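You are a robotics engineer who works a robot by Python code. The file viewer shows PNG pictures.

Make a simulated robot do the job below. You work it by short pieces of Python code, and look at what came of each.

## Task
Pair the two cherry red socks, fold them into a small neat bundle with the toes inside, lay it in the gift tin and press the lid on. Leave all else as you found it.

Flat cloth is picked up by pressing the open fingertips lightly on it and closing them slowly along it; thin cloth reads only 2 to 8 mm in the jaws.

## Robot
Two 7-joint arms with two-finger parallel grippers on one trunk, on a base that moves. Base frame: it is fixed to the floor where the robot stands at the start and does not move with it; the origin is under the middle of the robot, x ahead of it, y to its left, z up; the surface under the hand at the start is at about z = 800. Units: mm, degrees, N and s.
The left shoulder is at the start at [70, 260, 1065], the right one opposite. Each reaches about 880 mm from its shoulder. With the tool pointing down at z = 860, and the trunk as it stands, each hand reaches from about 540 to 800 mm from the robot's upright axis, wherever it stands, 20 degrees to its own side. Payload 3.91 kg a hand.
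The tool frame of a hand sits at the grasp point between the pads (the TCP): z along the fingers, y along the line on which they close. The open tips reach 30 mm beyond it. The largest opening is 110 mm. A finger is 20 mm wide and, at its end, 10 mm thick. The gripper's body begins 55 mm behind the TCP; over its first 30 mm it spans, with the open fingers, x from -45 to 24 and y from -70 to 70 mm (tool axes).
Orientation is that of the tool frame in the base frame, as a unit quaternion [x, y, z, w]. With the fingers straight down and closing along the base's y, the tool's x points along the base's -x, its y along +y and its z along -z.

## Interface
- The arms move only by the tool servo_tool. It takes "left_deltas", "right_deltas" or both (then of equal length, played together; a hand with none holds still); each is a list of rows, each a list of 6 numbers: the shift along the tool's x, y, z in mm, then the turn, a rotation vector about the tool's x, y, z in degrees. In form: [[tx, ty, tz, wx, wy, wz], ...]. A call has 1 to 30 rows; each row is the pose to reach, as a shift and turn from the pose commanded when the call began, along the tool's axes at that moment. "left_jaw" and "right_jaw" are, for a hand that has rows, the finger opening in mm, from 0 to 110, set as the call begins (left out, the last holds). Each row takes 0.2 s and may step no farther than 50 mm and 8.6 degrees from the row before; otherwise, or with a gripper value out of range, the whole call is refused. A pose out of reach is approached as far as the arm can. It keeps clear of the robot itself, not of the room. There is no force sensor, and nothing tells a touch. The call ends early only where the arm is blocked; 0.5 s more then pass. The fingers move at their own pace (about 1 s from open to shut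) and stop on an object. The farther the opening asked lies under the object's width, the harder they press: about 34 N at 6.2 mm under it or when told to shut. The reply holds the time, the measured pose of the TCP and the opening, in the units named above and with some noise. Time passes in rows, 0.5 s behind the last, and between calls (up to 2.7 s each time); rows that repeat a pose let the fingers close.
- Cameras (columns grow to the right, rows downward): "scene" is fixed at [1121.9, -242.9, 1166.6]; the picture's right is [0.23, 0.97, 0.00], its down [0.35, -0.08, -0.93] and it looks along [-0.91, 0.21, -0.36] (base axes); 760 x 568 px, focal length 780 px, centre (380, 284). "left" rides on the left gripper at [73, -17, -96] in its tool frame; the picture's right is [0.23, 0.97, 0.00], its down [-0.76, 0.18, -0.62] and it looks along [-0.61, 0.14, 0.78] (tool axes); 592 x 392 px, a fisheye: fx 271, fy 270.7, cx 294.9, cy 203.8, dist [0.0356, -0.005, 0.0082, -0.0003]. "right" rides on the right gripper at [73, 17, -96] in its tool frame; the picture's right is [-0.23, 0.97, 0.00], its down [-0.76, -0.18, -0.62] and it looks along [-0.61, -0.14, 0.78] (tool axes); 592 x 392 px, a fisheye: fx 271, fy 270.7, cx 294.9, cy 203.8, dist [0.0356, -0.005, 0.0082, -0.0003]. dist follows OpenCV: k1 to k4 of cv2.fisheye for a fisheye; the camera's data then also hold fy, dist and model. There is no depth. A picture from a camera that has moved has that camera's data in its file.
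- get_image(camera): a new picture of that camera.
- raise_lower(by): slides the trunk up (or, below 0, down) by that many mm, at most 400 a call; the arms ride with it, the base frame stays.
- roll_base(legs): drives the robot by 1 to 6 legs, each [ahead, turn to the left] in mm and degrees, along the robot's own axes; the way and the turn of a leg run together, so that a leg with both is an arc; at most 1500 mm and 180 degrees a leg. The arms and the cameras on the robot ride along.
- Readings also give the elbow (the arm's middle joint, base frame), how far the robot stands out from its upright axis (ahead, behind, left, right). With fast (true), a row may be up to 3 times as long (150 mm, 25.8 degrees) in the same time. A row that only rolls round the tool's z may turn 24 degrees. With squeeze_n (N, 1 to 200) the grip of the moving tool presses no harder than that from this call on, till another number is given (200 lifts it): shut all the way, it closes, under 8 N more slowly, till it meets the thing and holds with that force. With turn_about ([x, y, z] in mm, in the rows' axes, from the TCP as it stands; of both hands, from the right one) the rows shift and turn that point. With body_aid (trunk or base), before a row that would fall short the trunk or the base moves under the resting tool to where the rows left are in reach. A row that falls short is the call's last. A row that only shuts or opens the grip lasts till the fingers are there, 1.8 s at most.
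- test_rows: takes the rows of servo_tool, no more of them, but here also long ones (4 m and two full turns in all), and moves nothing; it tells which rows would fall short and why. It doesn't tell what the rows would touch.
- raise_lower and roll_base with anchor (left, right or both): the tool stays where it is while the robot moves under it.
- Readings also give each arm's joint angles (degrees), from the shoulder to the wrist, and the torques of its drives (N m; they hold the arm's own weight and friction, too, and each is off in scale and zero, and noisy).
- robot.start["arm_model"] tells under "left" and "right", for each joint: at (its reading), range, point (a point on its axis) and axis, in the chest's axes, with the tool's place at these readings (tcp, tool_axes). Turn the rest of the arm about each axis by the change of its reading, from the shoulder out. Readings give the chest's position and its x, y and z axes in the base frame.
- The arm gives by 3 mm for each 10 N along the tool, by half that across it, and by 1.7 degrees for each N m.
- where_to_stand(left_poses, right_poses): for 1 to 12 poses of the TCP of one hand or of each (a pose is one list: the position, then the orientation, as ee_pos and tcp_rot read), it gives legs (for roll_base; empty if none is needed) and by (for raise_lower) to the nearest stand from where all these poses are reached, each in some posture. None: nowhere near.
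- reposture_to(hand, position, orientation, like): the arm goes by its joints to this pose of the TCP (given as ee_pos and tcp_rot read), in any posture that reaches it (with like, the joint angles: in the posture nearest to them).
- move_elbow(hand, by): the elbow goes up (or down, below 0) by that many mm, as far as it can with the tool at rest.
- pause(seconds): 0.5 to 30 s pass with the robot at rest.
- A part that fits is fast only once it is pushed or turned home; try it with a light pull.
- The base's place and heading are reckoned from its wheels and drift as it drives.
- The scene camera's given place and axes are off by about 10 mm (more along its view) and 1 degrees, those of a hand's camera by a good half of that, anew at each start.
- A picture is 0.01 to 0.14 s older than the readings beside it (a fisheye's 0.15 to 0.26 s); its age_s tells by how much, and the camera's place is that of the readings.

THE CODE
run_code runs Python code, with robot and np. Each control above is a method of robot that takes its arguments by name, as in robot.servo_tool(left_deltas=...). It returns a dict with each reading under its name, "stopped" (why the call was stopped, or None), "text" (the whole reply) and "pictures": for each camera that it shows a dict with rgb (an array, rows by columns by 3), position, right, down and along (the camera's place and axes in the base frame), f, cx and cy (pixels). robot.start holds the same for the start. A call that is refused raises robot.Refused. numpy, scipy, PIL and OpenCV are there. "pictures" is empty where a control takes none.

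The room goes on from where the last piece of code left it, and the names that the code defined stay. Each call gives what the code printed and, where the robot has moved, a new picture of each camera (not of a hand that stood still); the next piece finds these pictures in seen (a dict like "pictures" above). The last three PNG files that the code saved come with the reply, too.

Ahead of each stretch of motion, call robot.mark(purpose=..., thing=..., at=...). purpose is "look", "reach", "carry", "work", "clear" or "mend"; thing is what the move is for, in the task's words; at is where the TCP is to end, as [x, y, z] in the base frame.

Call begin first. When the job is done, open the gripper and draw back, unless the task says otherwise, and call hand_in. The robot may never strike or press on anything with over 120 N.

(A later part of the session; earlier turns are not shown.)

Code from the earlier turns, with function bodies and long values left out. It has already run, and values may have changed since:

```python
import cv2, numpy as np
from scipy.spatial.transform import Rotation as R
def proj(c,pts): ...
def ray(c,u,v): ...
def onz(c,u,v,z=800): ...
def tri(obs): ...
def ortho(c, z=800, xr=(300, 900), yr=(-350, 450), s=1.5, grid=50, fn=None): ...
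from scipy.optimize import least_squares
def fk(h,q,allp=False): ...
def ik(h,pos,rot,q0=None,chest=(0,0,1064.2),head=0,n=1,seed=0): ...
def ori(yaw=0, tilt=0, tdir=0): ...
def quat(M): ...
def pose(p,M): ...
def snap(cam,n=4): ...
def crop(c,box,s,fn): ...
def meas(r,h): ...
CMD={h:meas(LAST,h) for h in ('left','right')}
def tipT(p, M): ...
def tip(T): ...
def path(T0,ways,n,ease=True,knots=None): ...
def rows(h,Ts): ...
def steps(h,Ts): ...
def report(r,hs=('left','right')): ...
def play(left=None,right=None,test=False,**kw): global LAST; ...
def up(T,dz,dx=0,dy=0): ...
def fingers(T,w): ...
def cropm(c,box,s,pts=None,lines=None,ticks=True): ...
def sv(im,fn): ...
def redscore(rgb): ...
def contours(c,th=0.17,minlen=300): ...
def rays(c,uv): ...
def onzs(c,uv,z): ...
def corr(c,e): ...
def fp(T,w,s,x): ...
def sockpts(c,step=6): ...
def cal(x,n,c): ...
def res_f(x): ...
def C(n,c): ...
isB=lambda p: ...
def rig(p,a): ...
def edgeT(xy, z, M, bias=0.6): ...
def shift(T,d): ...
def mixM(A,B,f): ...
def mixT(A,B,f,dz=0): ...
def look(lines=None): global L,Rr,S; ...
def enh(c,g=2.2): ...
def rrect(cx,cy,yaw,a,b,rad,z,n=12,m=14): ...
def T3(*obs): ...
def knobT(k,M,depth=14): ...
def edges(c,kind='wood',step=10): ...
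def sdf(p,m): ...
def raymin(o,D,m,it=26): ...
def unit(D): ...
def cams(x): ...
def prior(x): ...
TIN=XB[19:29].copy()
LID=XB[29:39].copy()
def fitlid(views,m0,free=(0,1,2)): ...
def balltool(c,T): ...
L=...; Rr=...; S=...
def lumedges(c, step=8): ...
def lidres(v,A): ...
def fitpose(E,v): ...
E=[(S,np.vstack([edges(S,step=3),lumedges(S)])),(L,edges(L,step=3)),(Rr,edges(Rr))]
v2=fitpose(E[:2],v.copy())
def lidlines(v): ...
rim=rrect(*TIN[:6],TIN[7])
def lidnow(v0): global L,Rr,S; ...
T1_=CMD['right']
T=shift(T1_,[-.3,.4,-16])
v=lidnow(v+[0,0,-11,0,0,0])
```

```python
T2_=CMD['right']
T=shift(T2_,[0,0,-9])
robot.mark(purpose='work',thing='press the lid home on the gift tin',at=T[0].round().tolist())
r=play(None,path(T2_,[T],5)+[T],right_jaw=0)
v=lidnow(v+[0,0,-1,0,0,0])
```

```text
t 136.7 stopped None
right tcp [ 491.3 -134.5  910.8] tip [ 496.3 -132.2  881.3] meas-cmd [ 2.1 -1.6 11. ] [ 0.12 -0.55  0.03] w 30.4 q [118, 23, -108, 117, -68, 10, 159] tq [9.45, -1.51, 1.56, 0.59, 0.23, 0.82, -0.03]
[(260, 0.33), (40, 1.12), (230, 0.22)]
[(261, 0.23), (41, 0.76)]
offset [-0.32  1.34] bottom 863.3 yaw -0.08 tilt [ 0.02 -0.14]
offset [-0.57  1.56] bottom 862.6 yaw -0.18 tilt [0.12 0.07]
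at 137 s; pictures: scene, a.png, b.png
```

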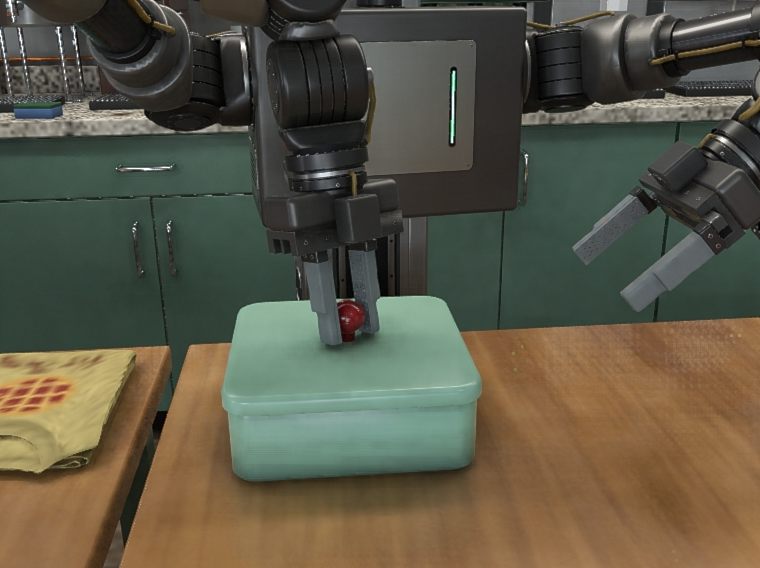

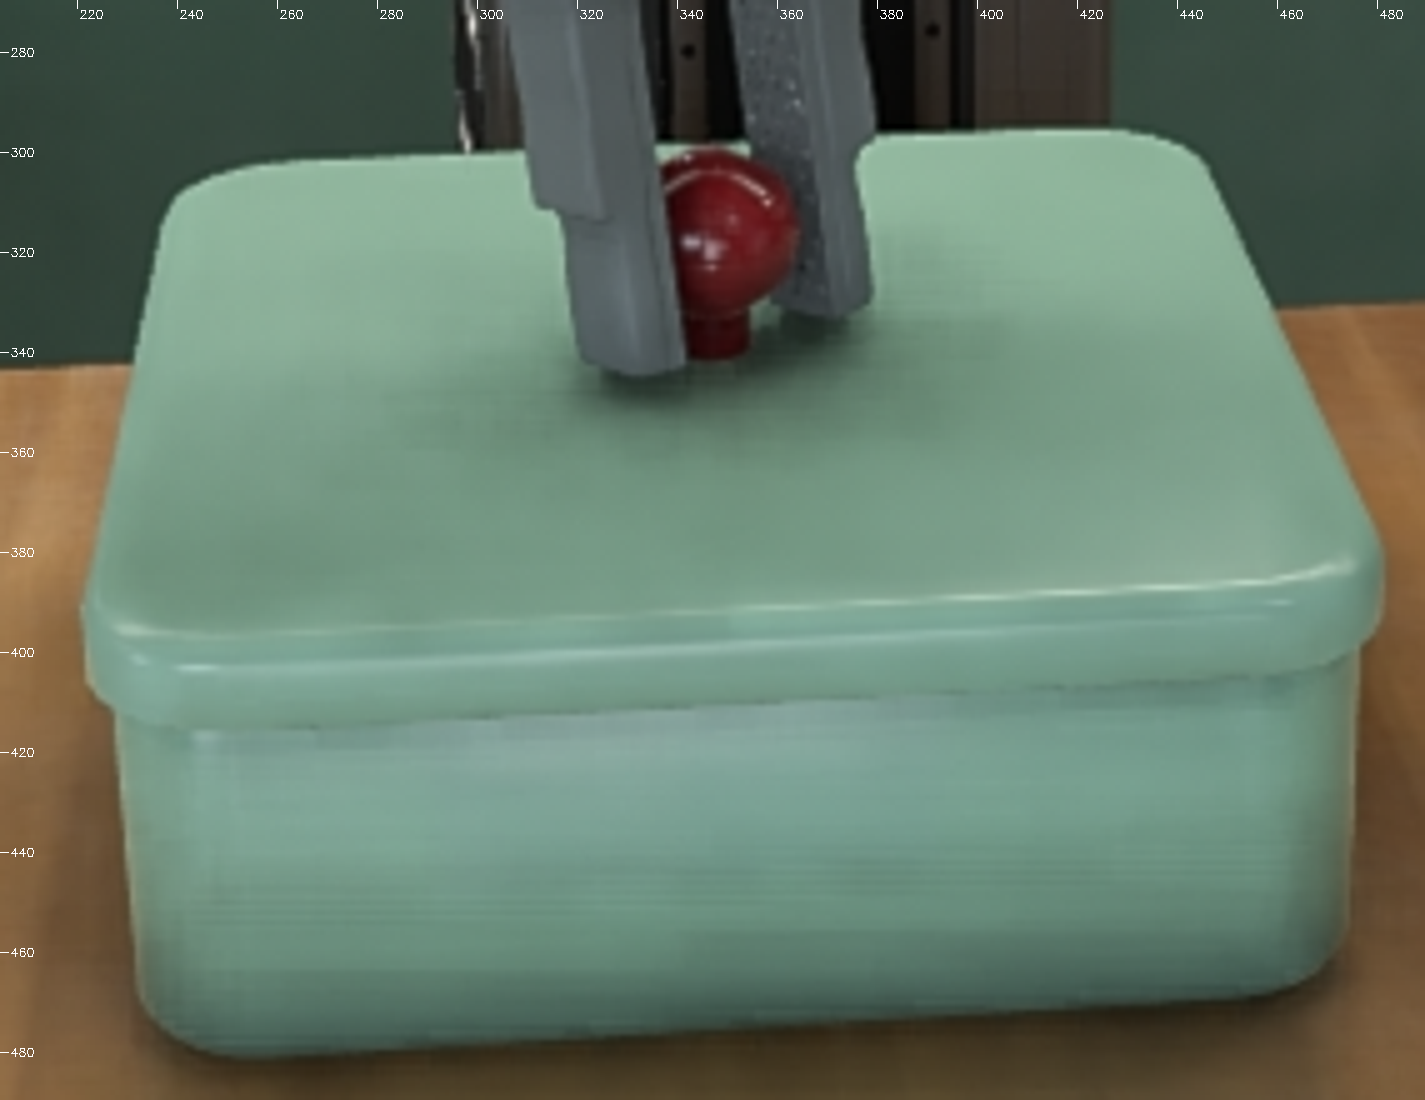

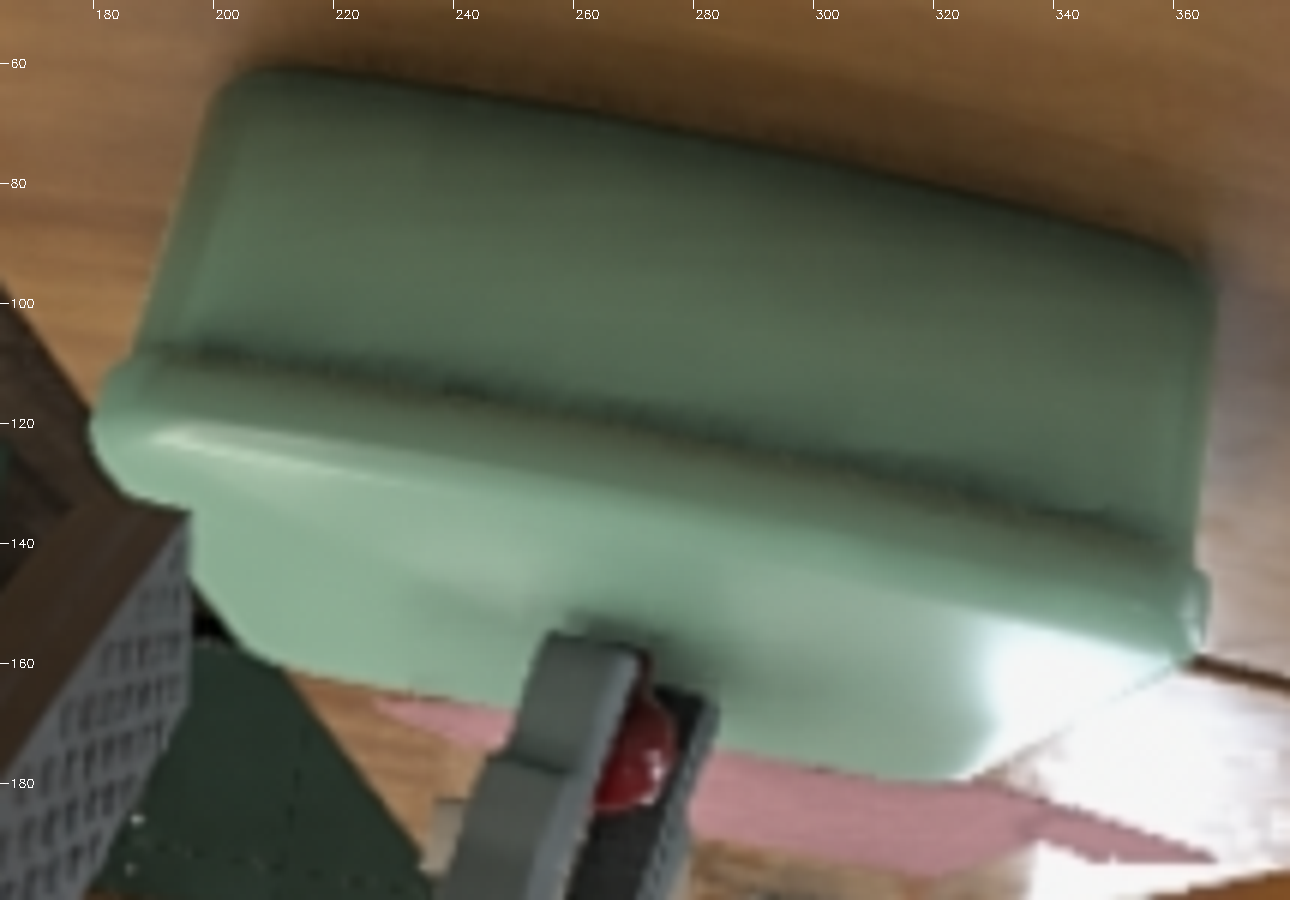

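```python
print(CMD['right'][0])
r=robot.get_image(camera='scene'); s0=r['pictures']['scene']['rgb'].copy()
r=robot.get_image(camera='left'); l0=r['pictures']['left']['rgb'].copy()
from PIL import Image
Image.fromarray(s0).resize((1520,1136),Image.LANCZOS).save('a.png')
Image.fromarray(l0).resize((1184,784),Image.LANCZOS).save('b.png')
print(r['text'])
```

```text
[ 489.15295213 -132.90954082  899.83288528]
taken
at 137 s; pictures: a.png, b.png
```

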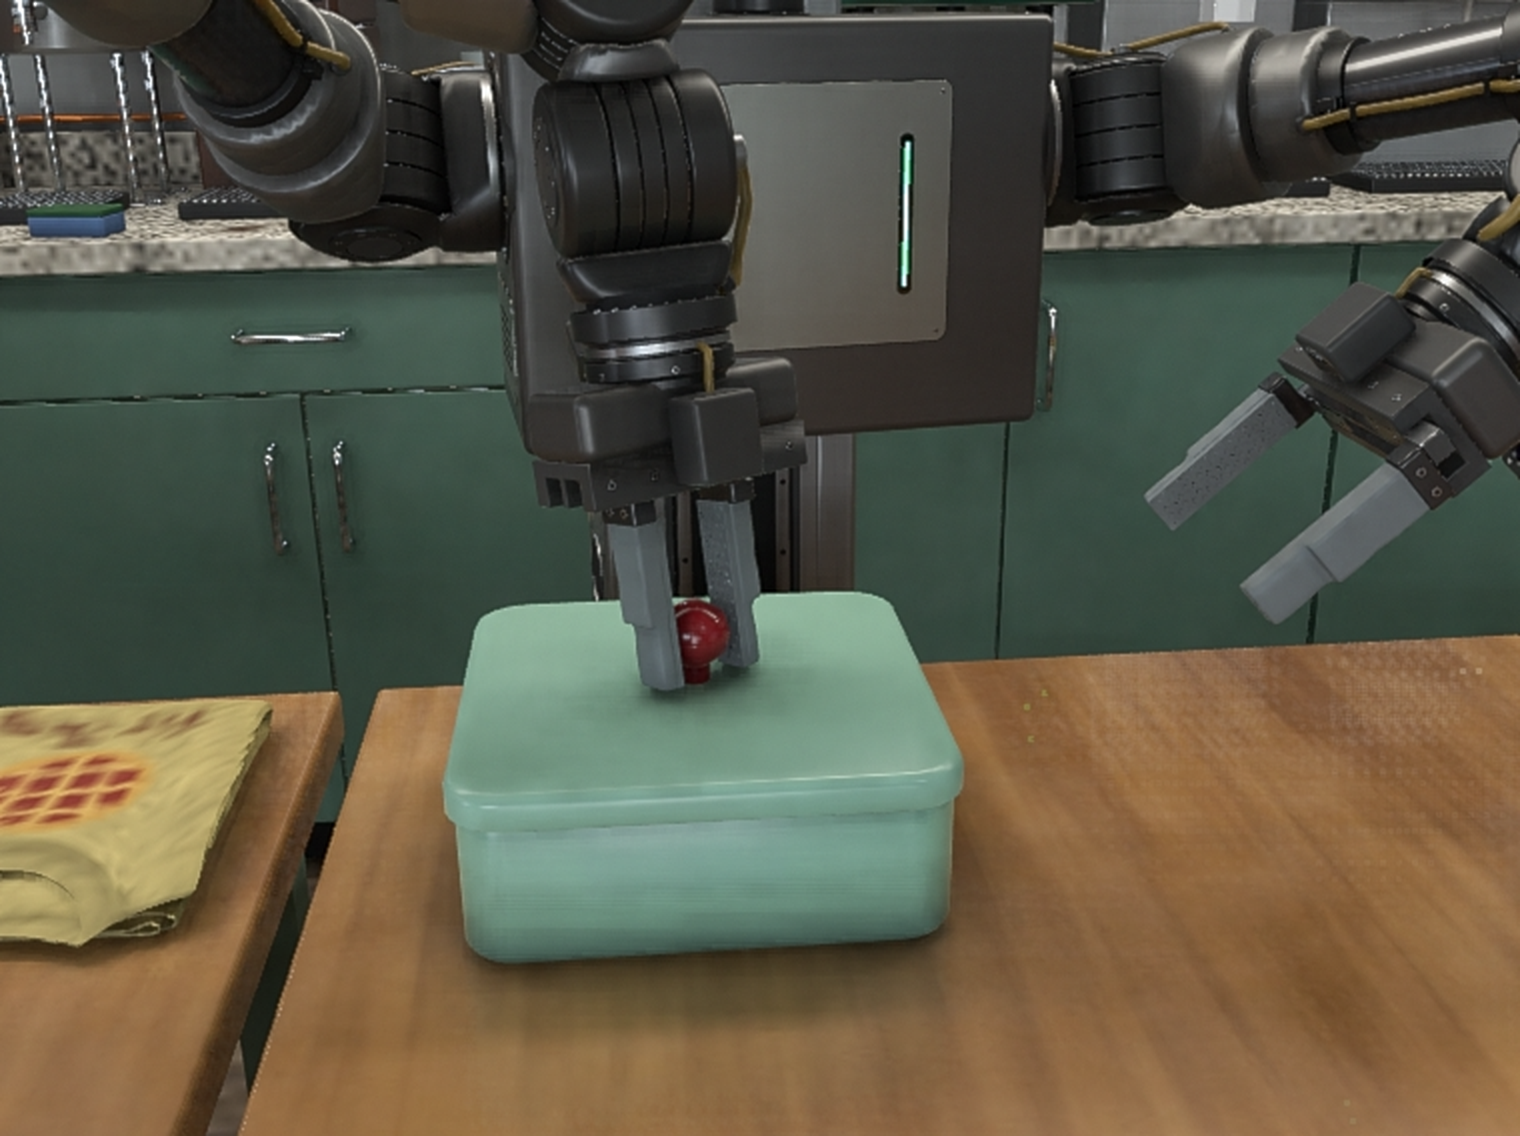

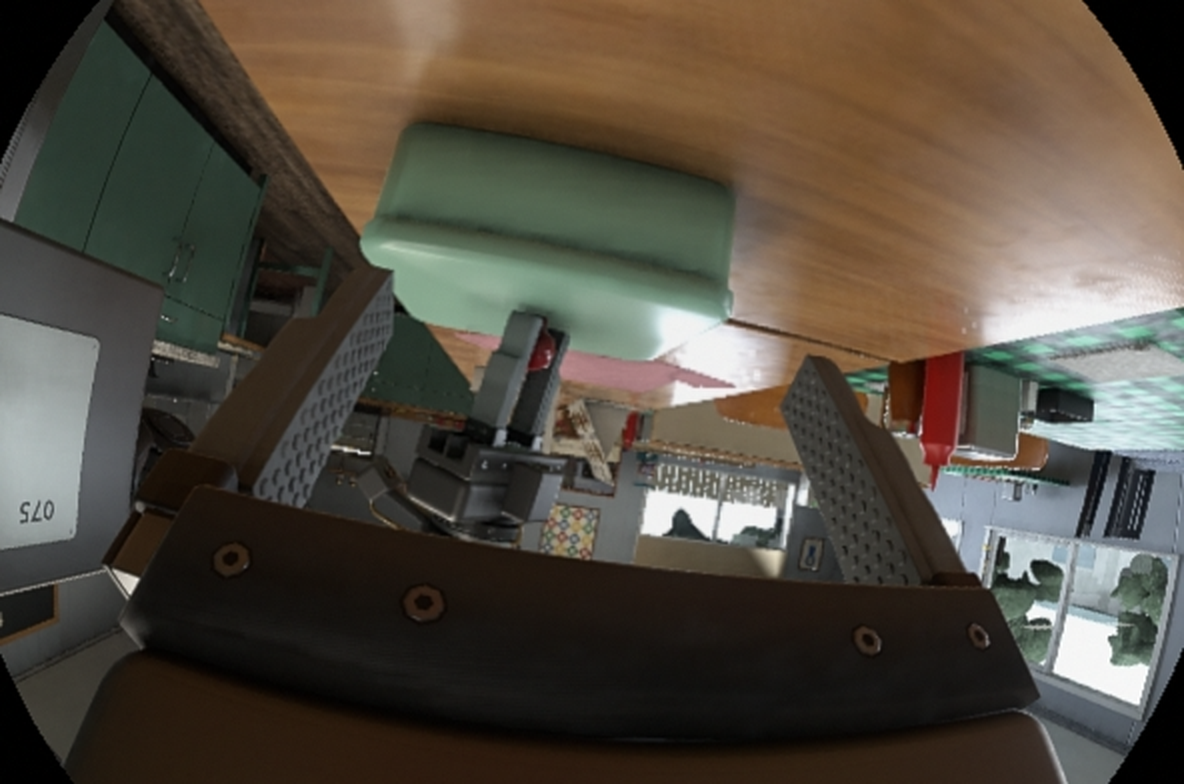

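```python
S_before=C('scene',snap('scene',8)); L_before=C('left',snap('left',8))
T_press=CMD['right']
T=up(T_press,16.5)
robot.mark(purpose='work',thing='lid of the gift tin (light pull to check the fit)',at=[491.3,-134.5,915.5])
r=play(None,path(CMD['right'],[T],6),right_jaw=0)
S_after=C('scene',snap('scene',8)); L_after=C('left',snap('left',8))
print(type(S_after))
a=cropm(S_before,(205,270,490,500),3); b=cropm(S_after,(205,270,490,500),3)
print(type(a))
sv(np.hstack([np.array(a),np.array(b)]),'a.png')
a=cropm(L_before,(165,40,380,200),4); b=cropm(L_after,(165,40,380,200),4)
sv(np.hstack([np.array(a),np.array(b)]),'b.png')
```

```text
t 138.2 stopped None
right tcp [ 490.2 -133.3  914.9] tip [ 494.9 -131.1  885.4] meas-cmd [ 1.  -0.4 -1.4] [ 0.01  0.01 -0.07] w 30.4 q [119, 22, -108, 116, -68, 12, 159] tq [20.14, 0.64, 8.39, -3.0, 0.16, -0.35, -0.02]
<class 'dict'>
<class 'numpy.ndarray'>
at 138 s; pictures: scene, right, a.png, b.png
```

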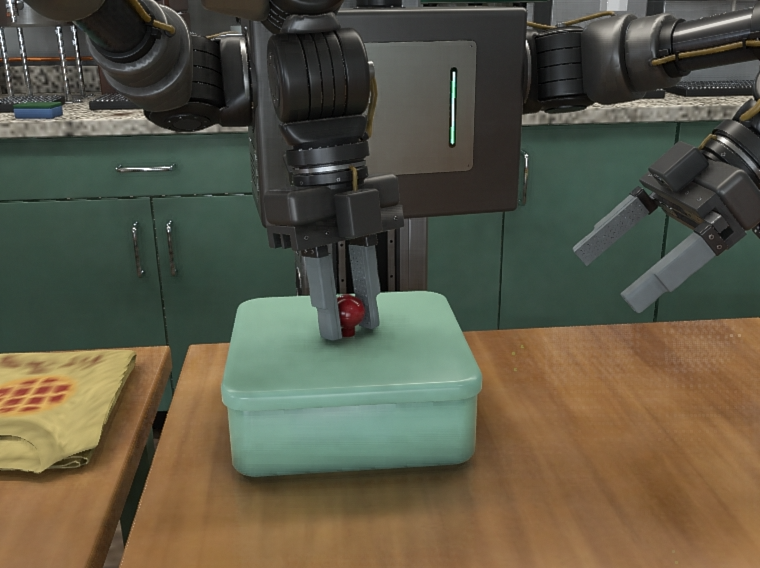

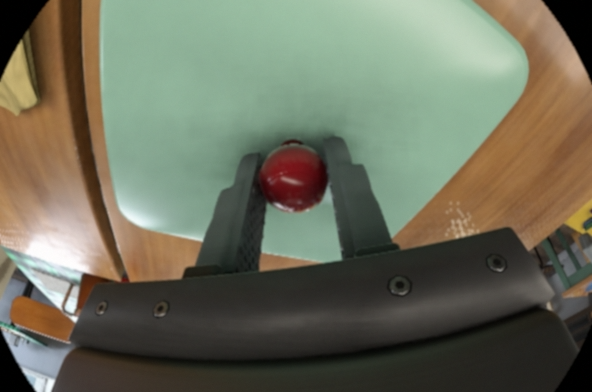

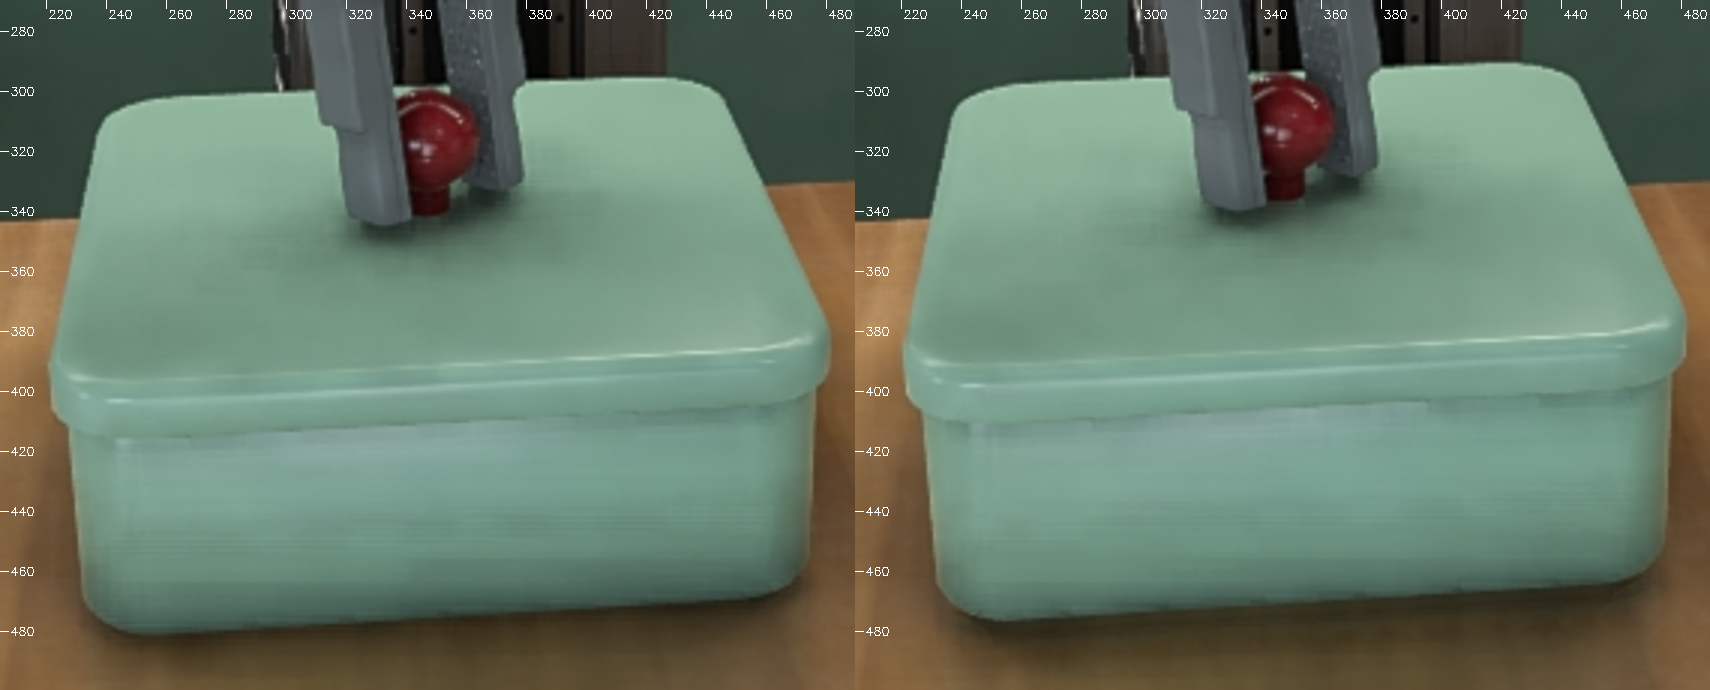

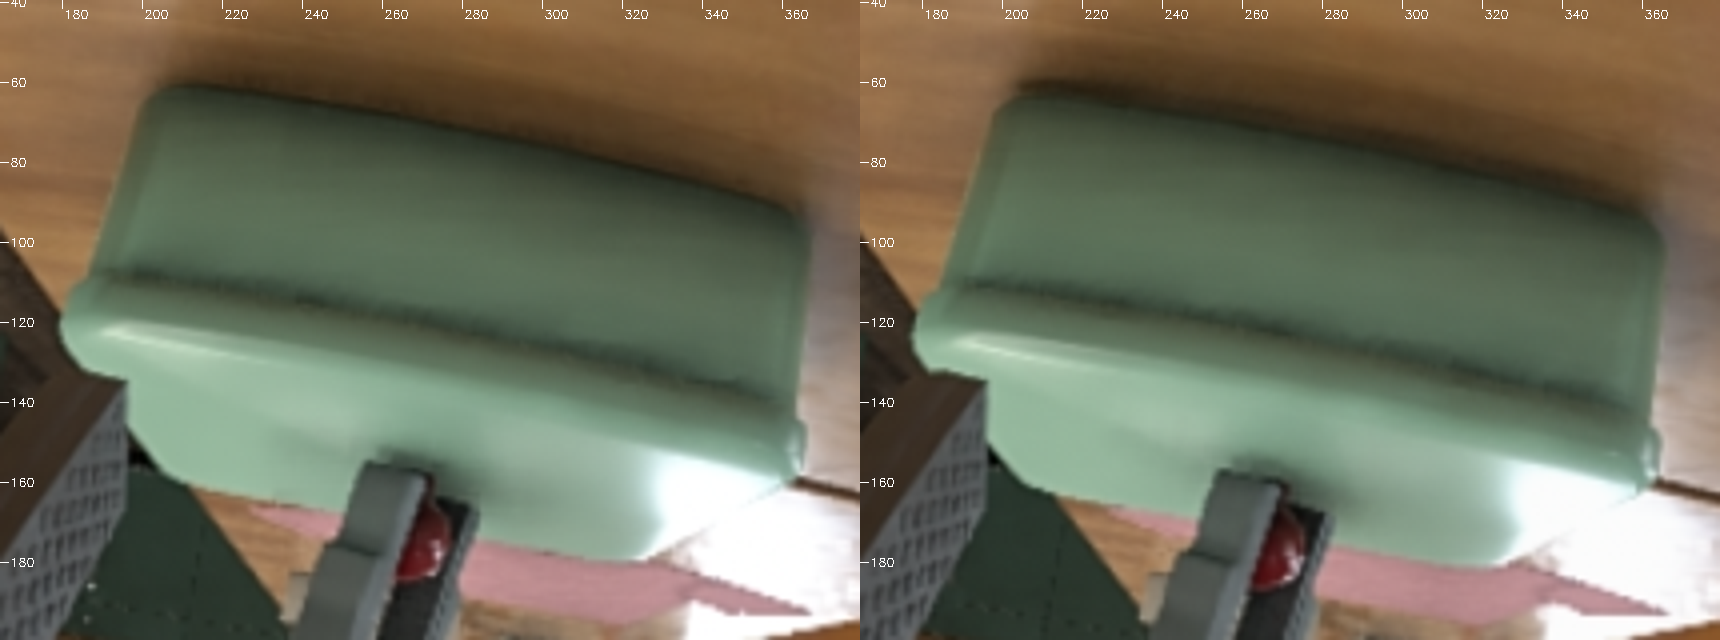

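```python
T=up(T_press,9.0,dx=0.6,dy=-0.6)
robot.mark(purpose='work',thing='gift tin (set down after the pull check)',at=[490.8,-134.0,911.0])
r=play(None,path(CMD['right'],[T],3),right_jaw=0)
S2=C('scene',snap('scene',6))
sv(np.hstack([cropm(S_before,(205,270,490,500),3),cropm(S2,(205,270,490,500),3)]),'a.png')
Tn=up(CMD['right'],95,dx=0,dy=-40)
Ts=[CMD['right']]*2+path(CMD['right'],[up(CMD['right'],45),Tn],8)
play(None,Ts,test=True)
```

```text
t 139.0 stopped None
right tcp [ 490.5 -133.   911.4] tip [ 495.3 -130.8  881.9] meas-cmd [0.7 0.5 2.6] [ 0.04 -0.1  -0.07] w 30.4 q [119, 22, -109, 117, -67, 11, 159] tq [16.76, -0.08, 6.1, -1.13, -0.13, 0.31, 0.1]
right steps (np.float64(19.6), np.float64(0.0))
every row is in reach
at 139 s; pictures: scene, right, a.png
```

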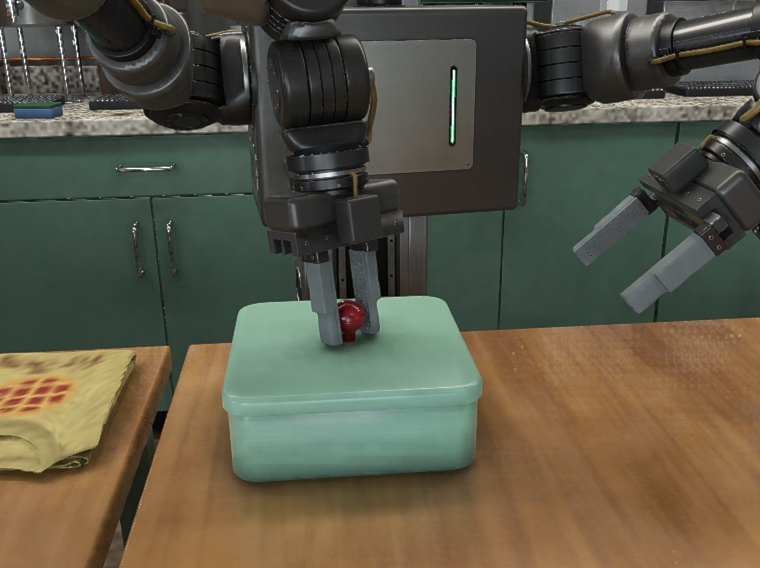

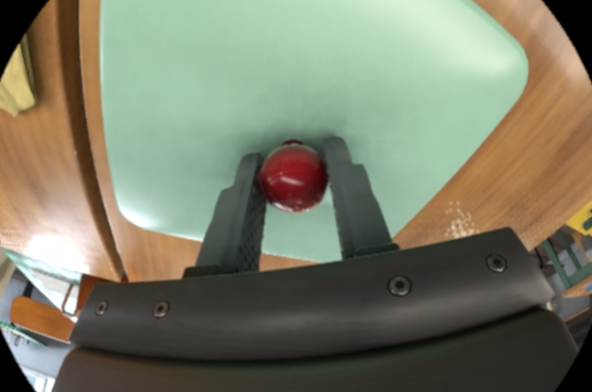

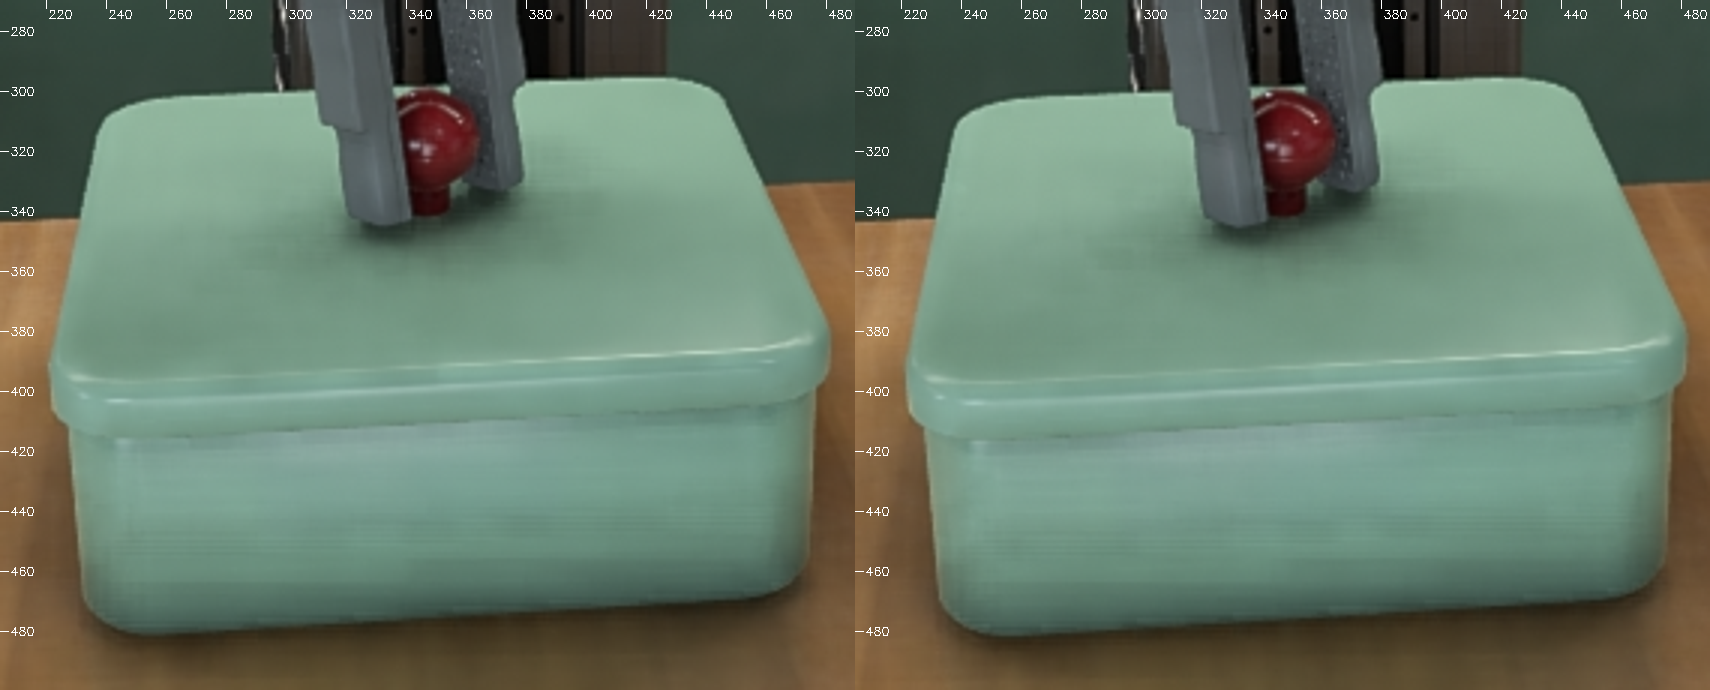

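```python
T0=up(CMD['right'],2.5)
Tn=up(T0,110,dx=0,dy=-40)
Ts=[T0]*4+path(T0,[up(T0,50),Tn],7)
play(None,Ts,test=True)
robot.mark(purpose='clear',thing='lid of the gift tin',at=[float(x) for x in Tn[0]])
r=play(None,Ts,right_jaw=80)
try:
    v=lidnow(v)
except Exception as e: print('fit failed',e)
S3=snap('scene',6)
Image.fromarray(S3['rgb']).resize((1520,1136),Image.LANCZOS).save('c.png')
```

```text
right steps (np.float64(23.8), np.float64(0.0))
every row is in reach
t 141.6 stopped None
right tcp [ 491.4 -172.9 1022.1] tip [ 496.2 -170.6  992.6] meas-cmd [1.6 0.6 0.8] [ 0.15 -0.08 -0.06] w 79.5 q [134, 27, -110, 113, -70, 27, 151] tq [17.41, -1.78, 6.8, -4.25, 0.08, -0.11, -0.05]
[(261, 0.31), (13, 0.81), (127, 0.66)]
[(260, 0.2), (42, 0.88)]
offset [1.47 1.17] bottom 863.0 yaw 0.29 tilt [-0.14  0.24]
offset [0.23 1.7 ] bottom 862.6 yaw -0.13 tilt [0.17 0.18]
at 142 s; pictures: scene, right, a.png, b.png, c.png
```

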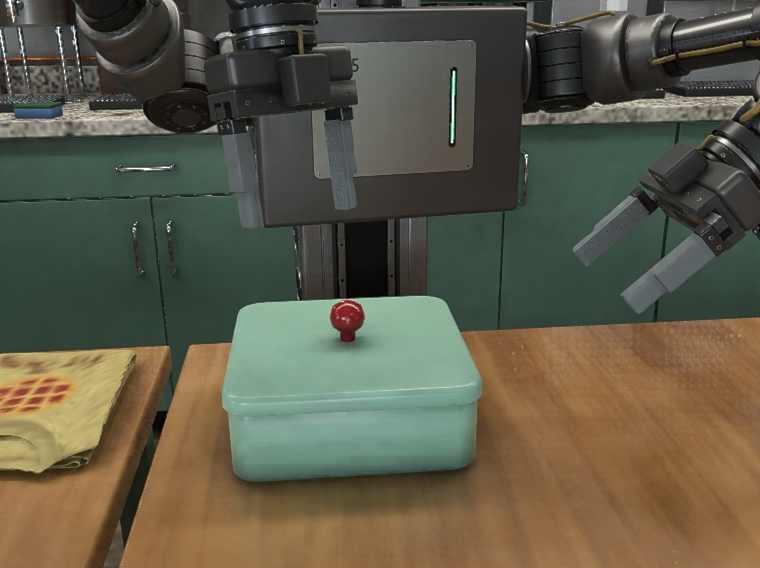

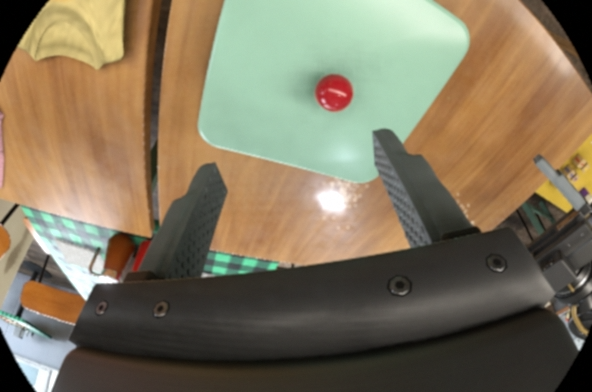

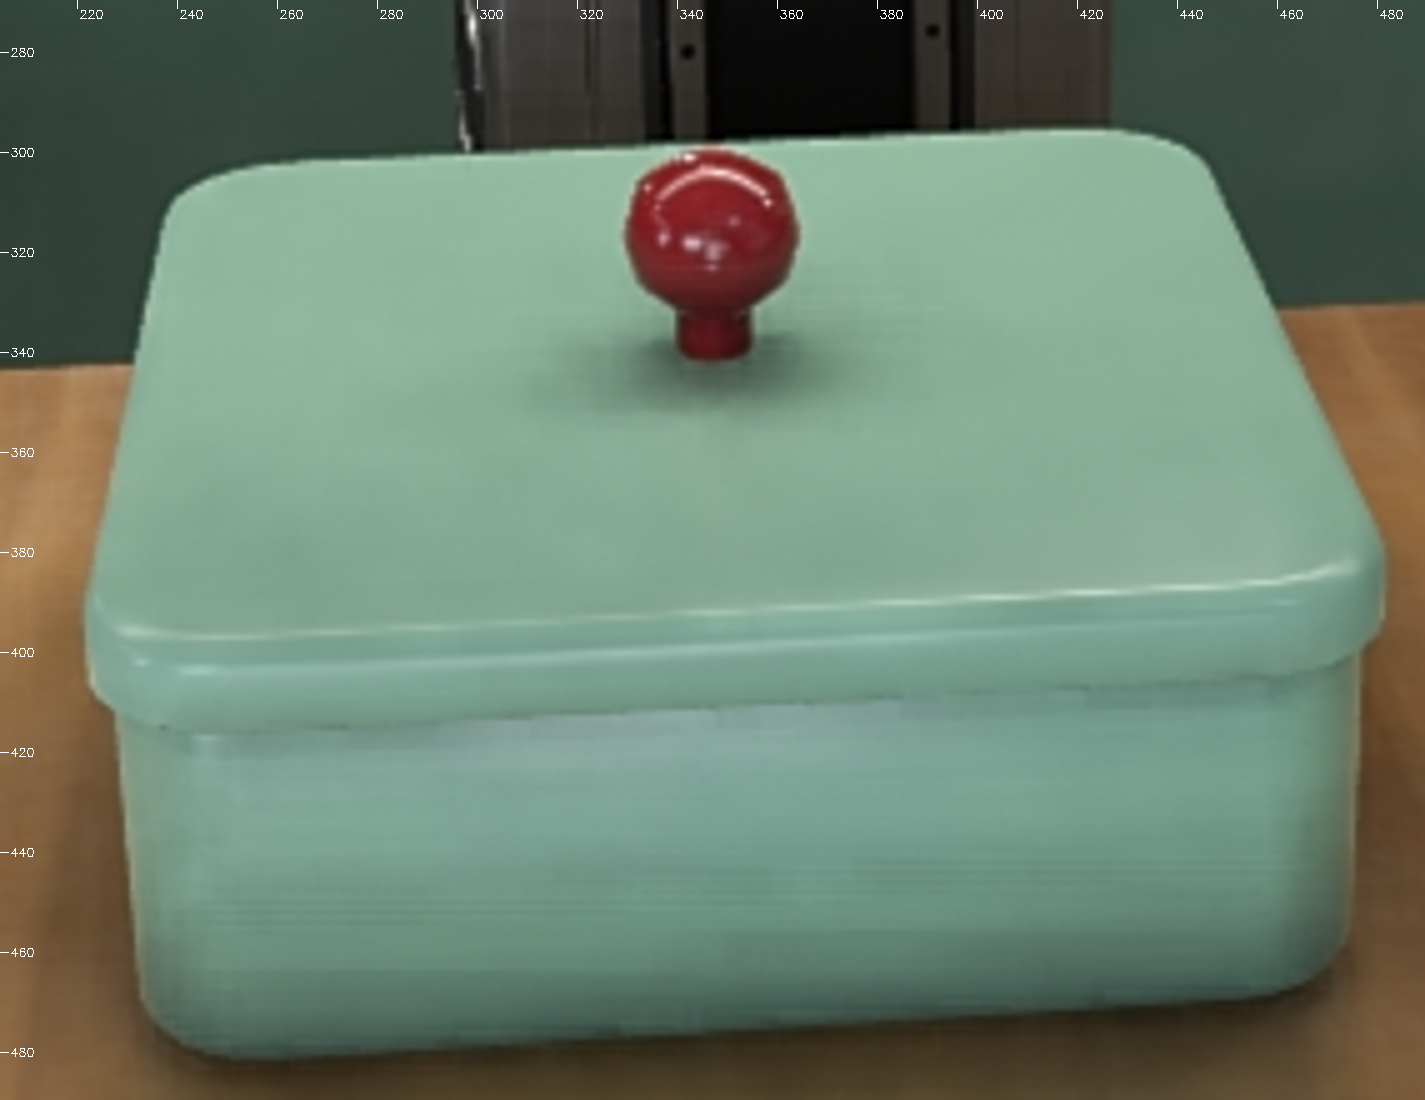

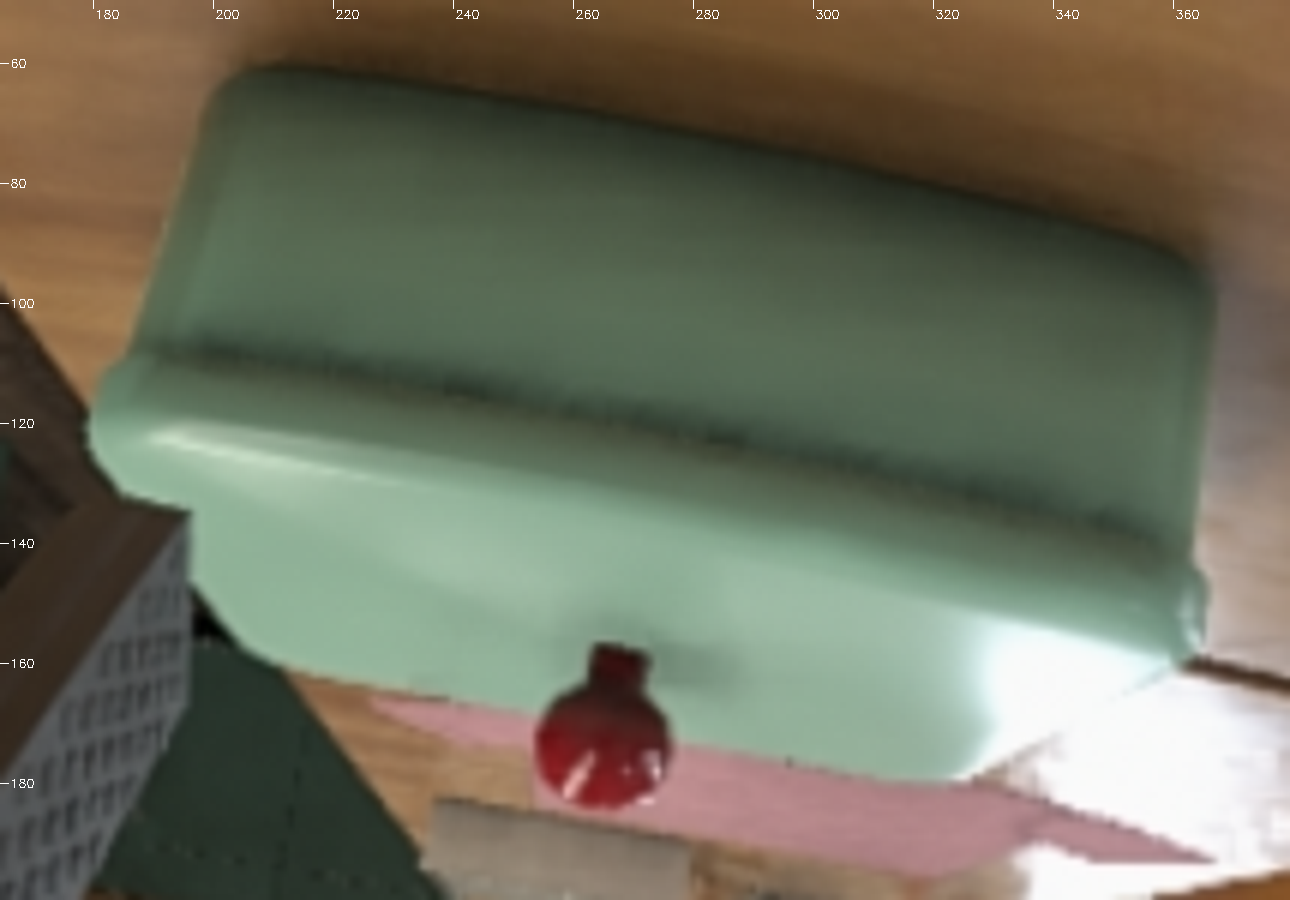

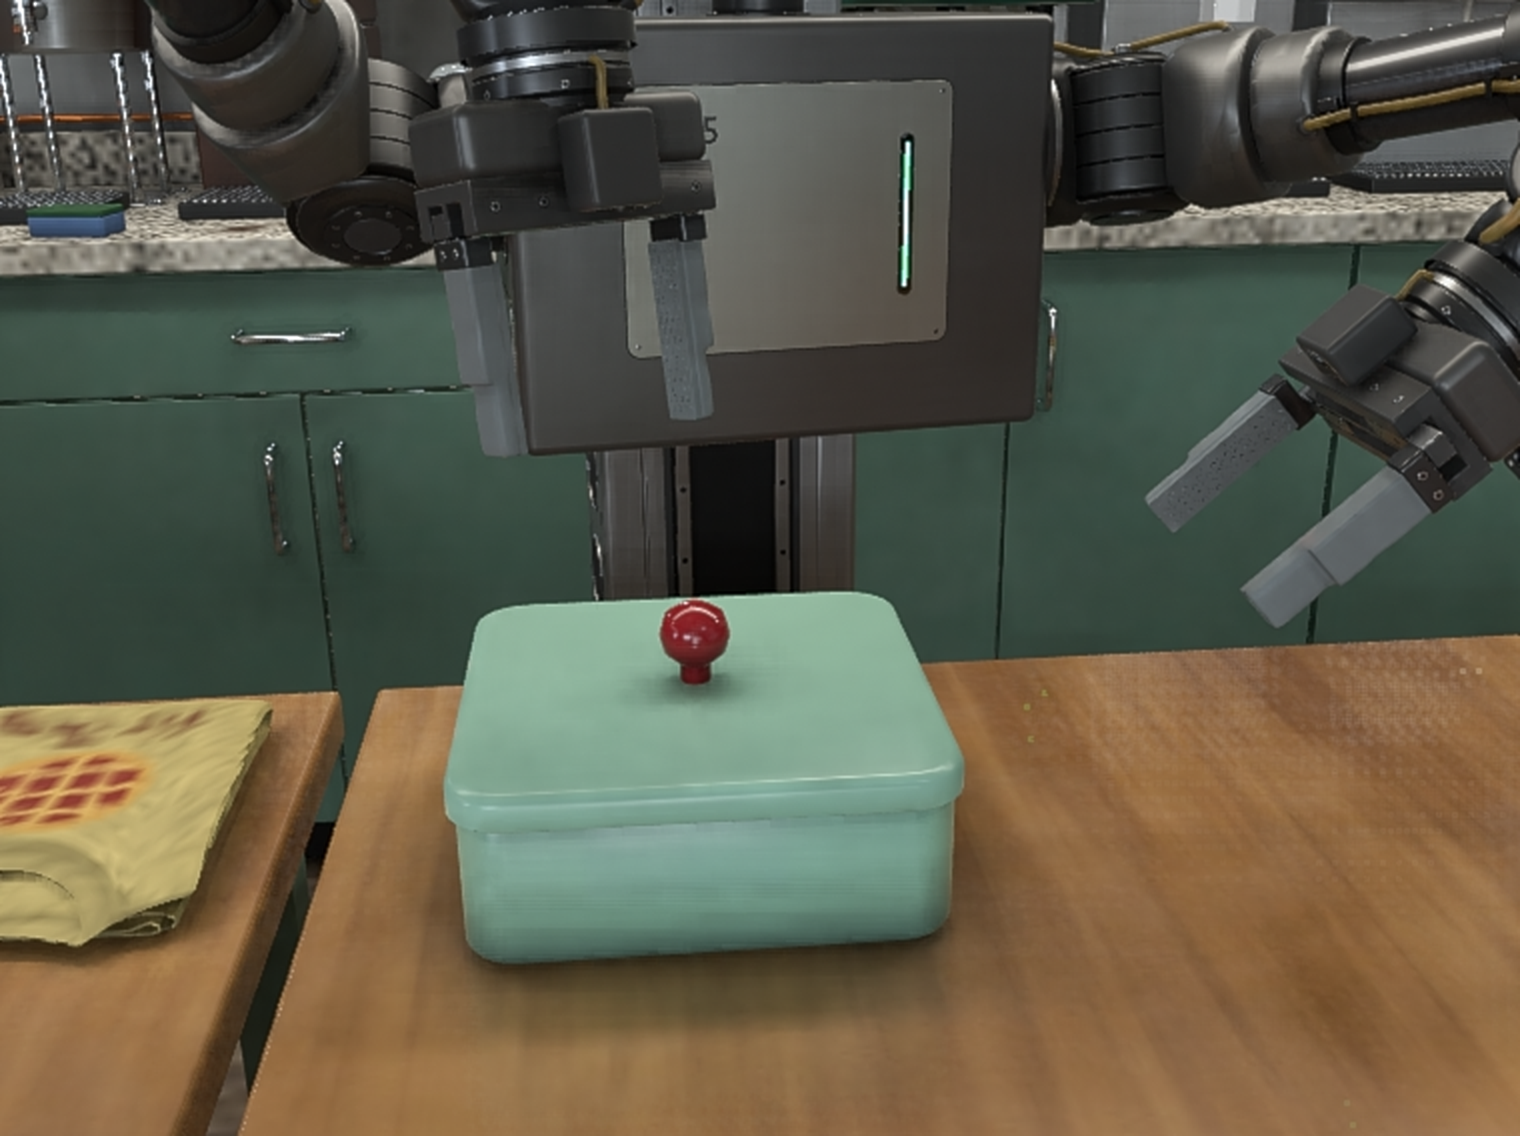

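Request:
hand_in()

```text
Handed in.
```

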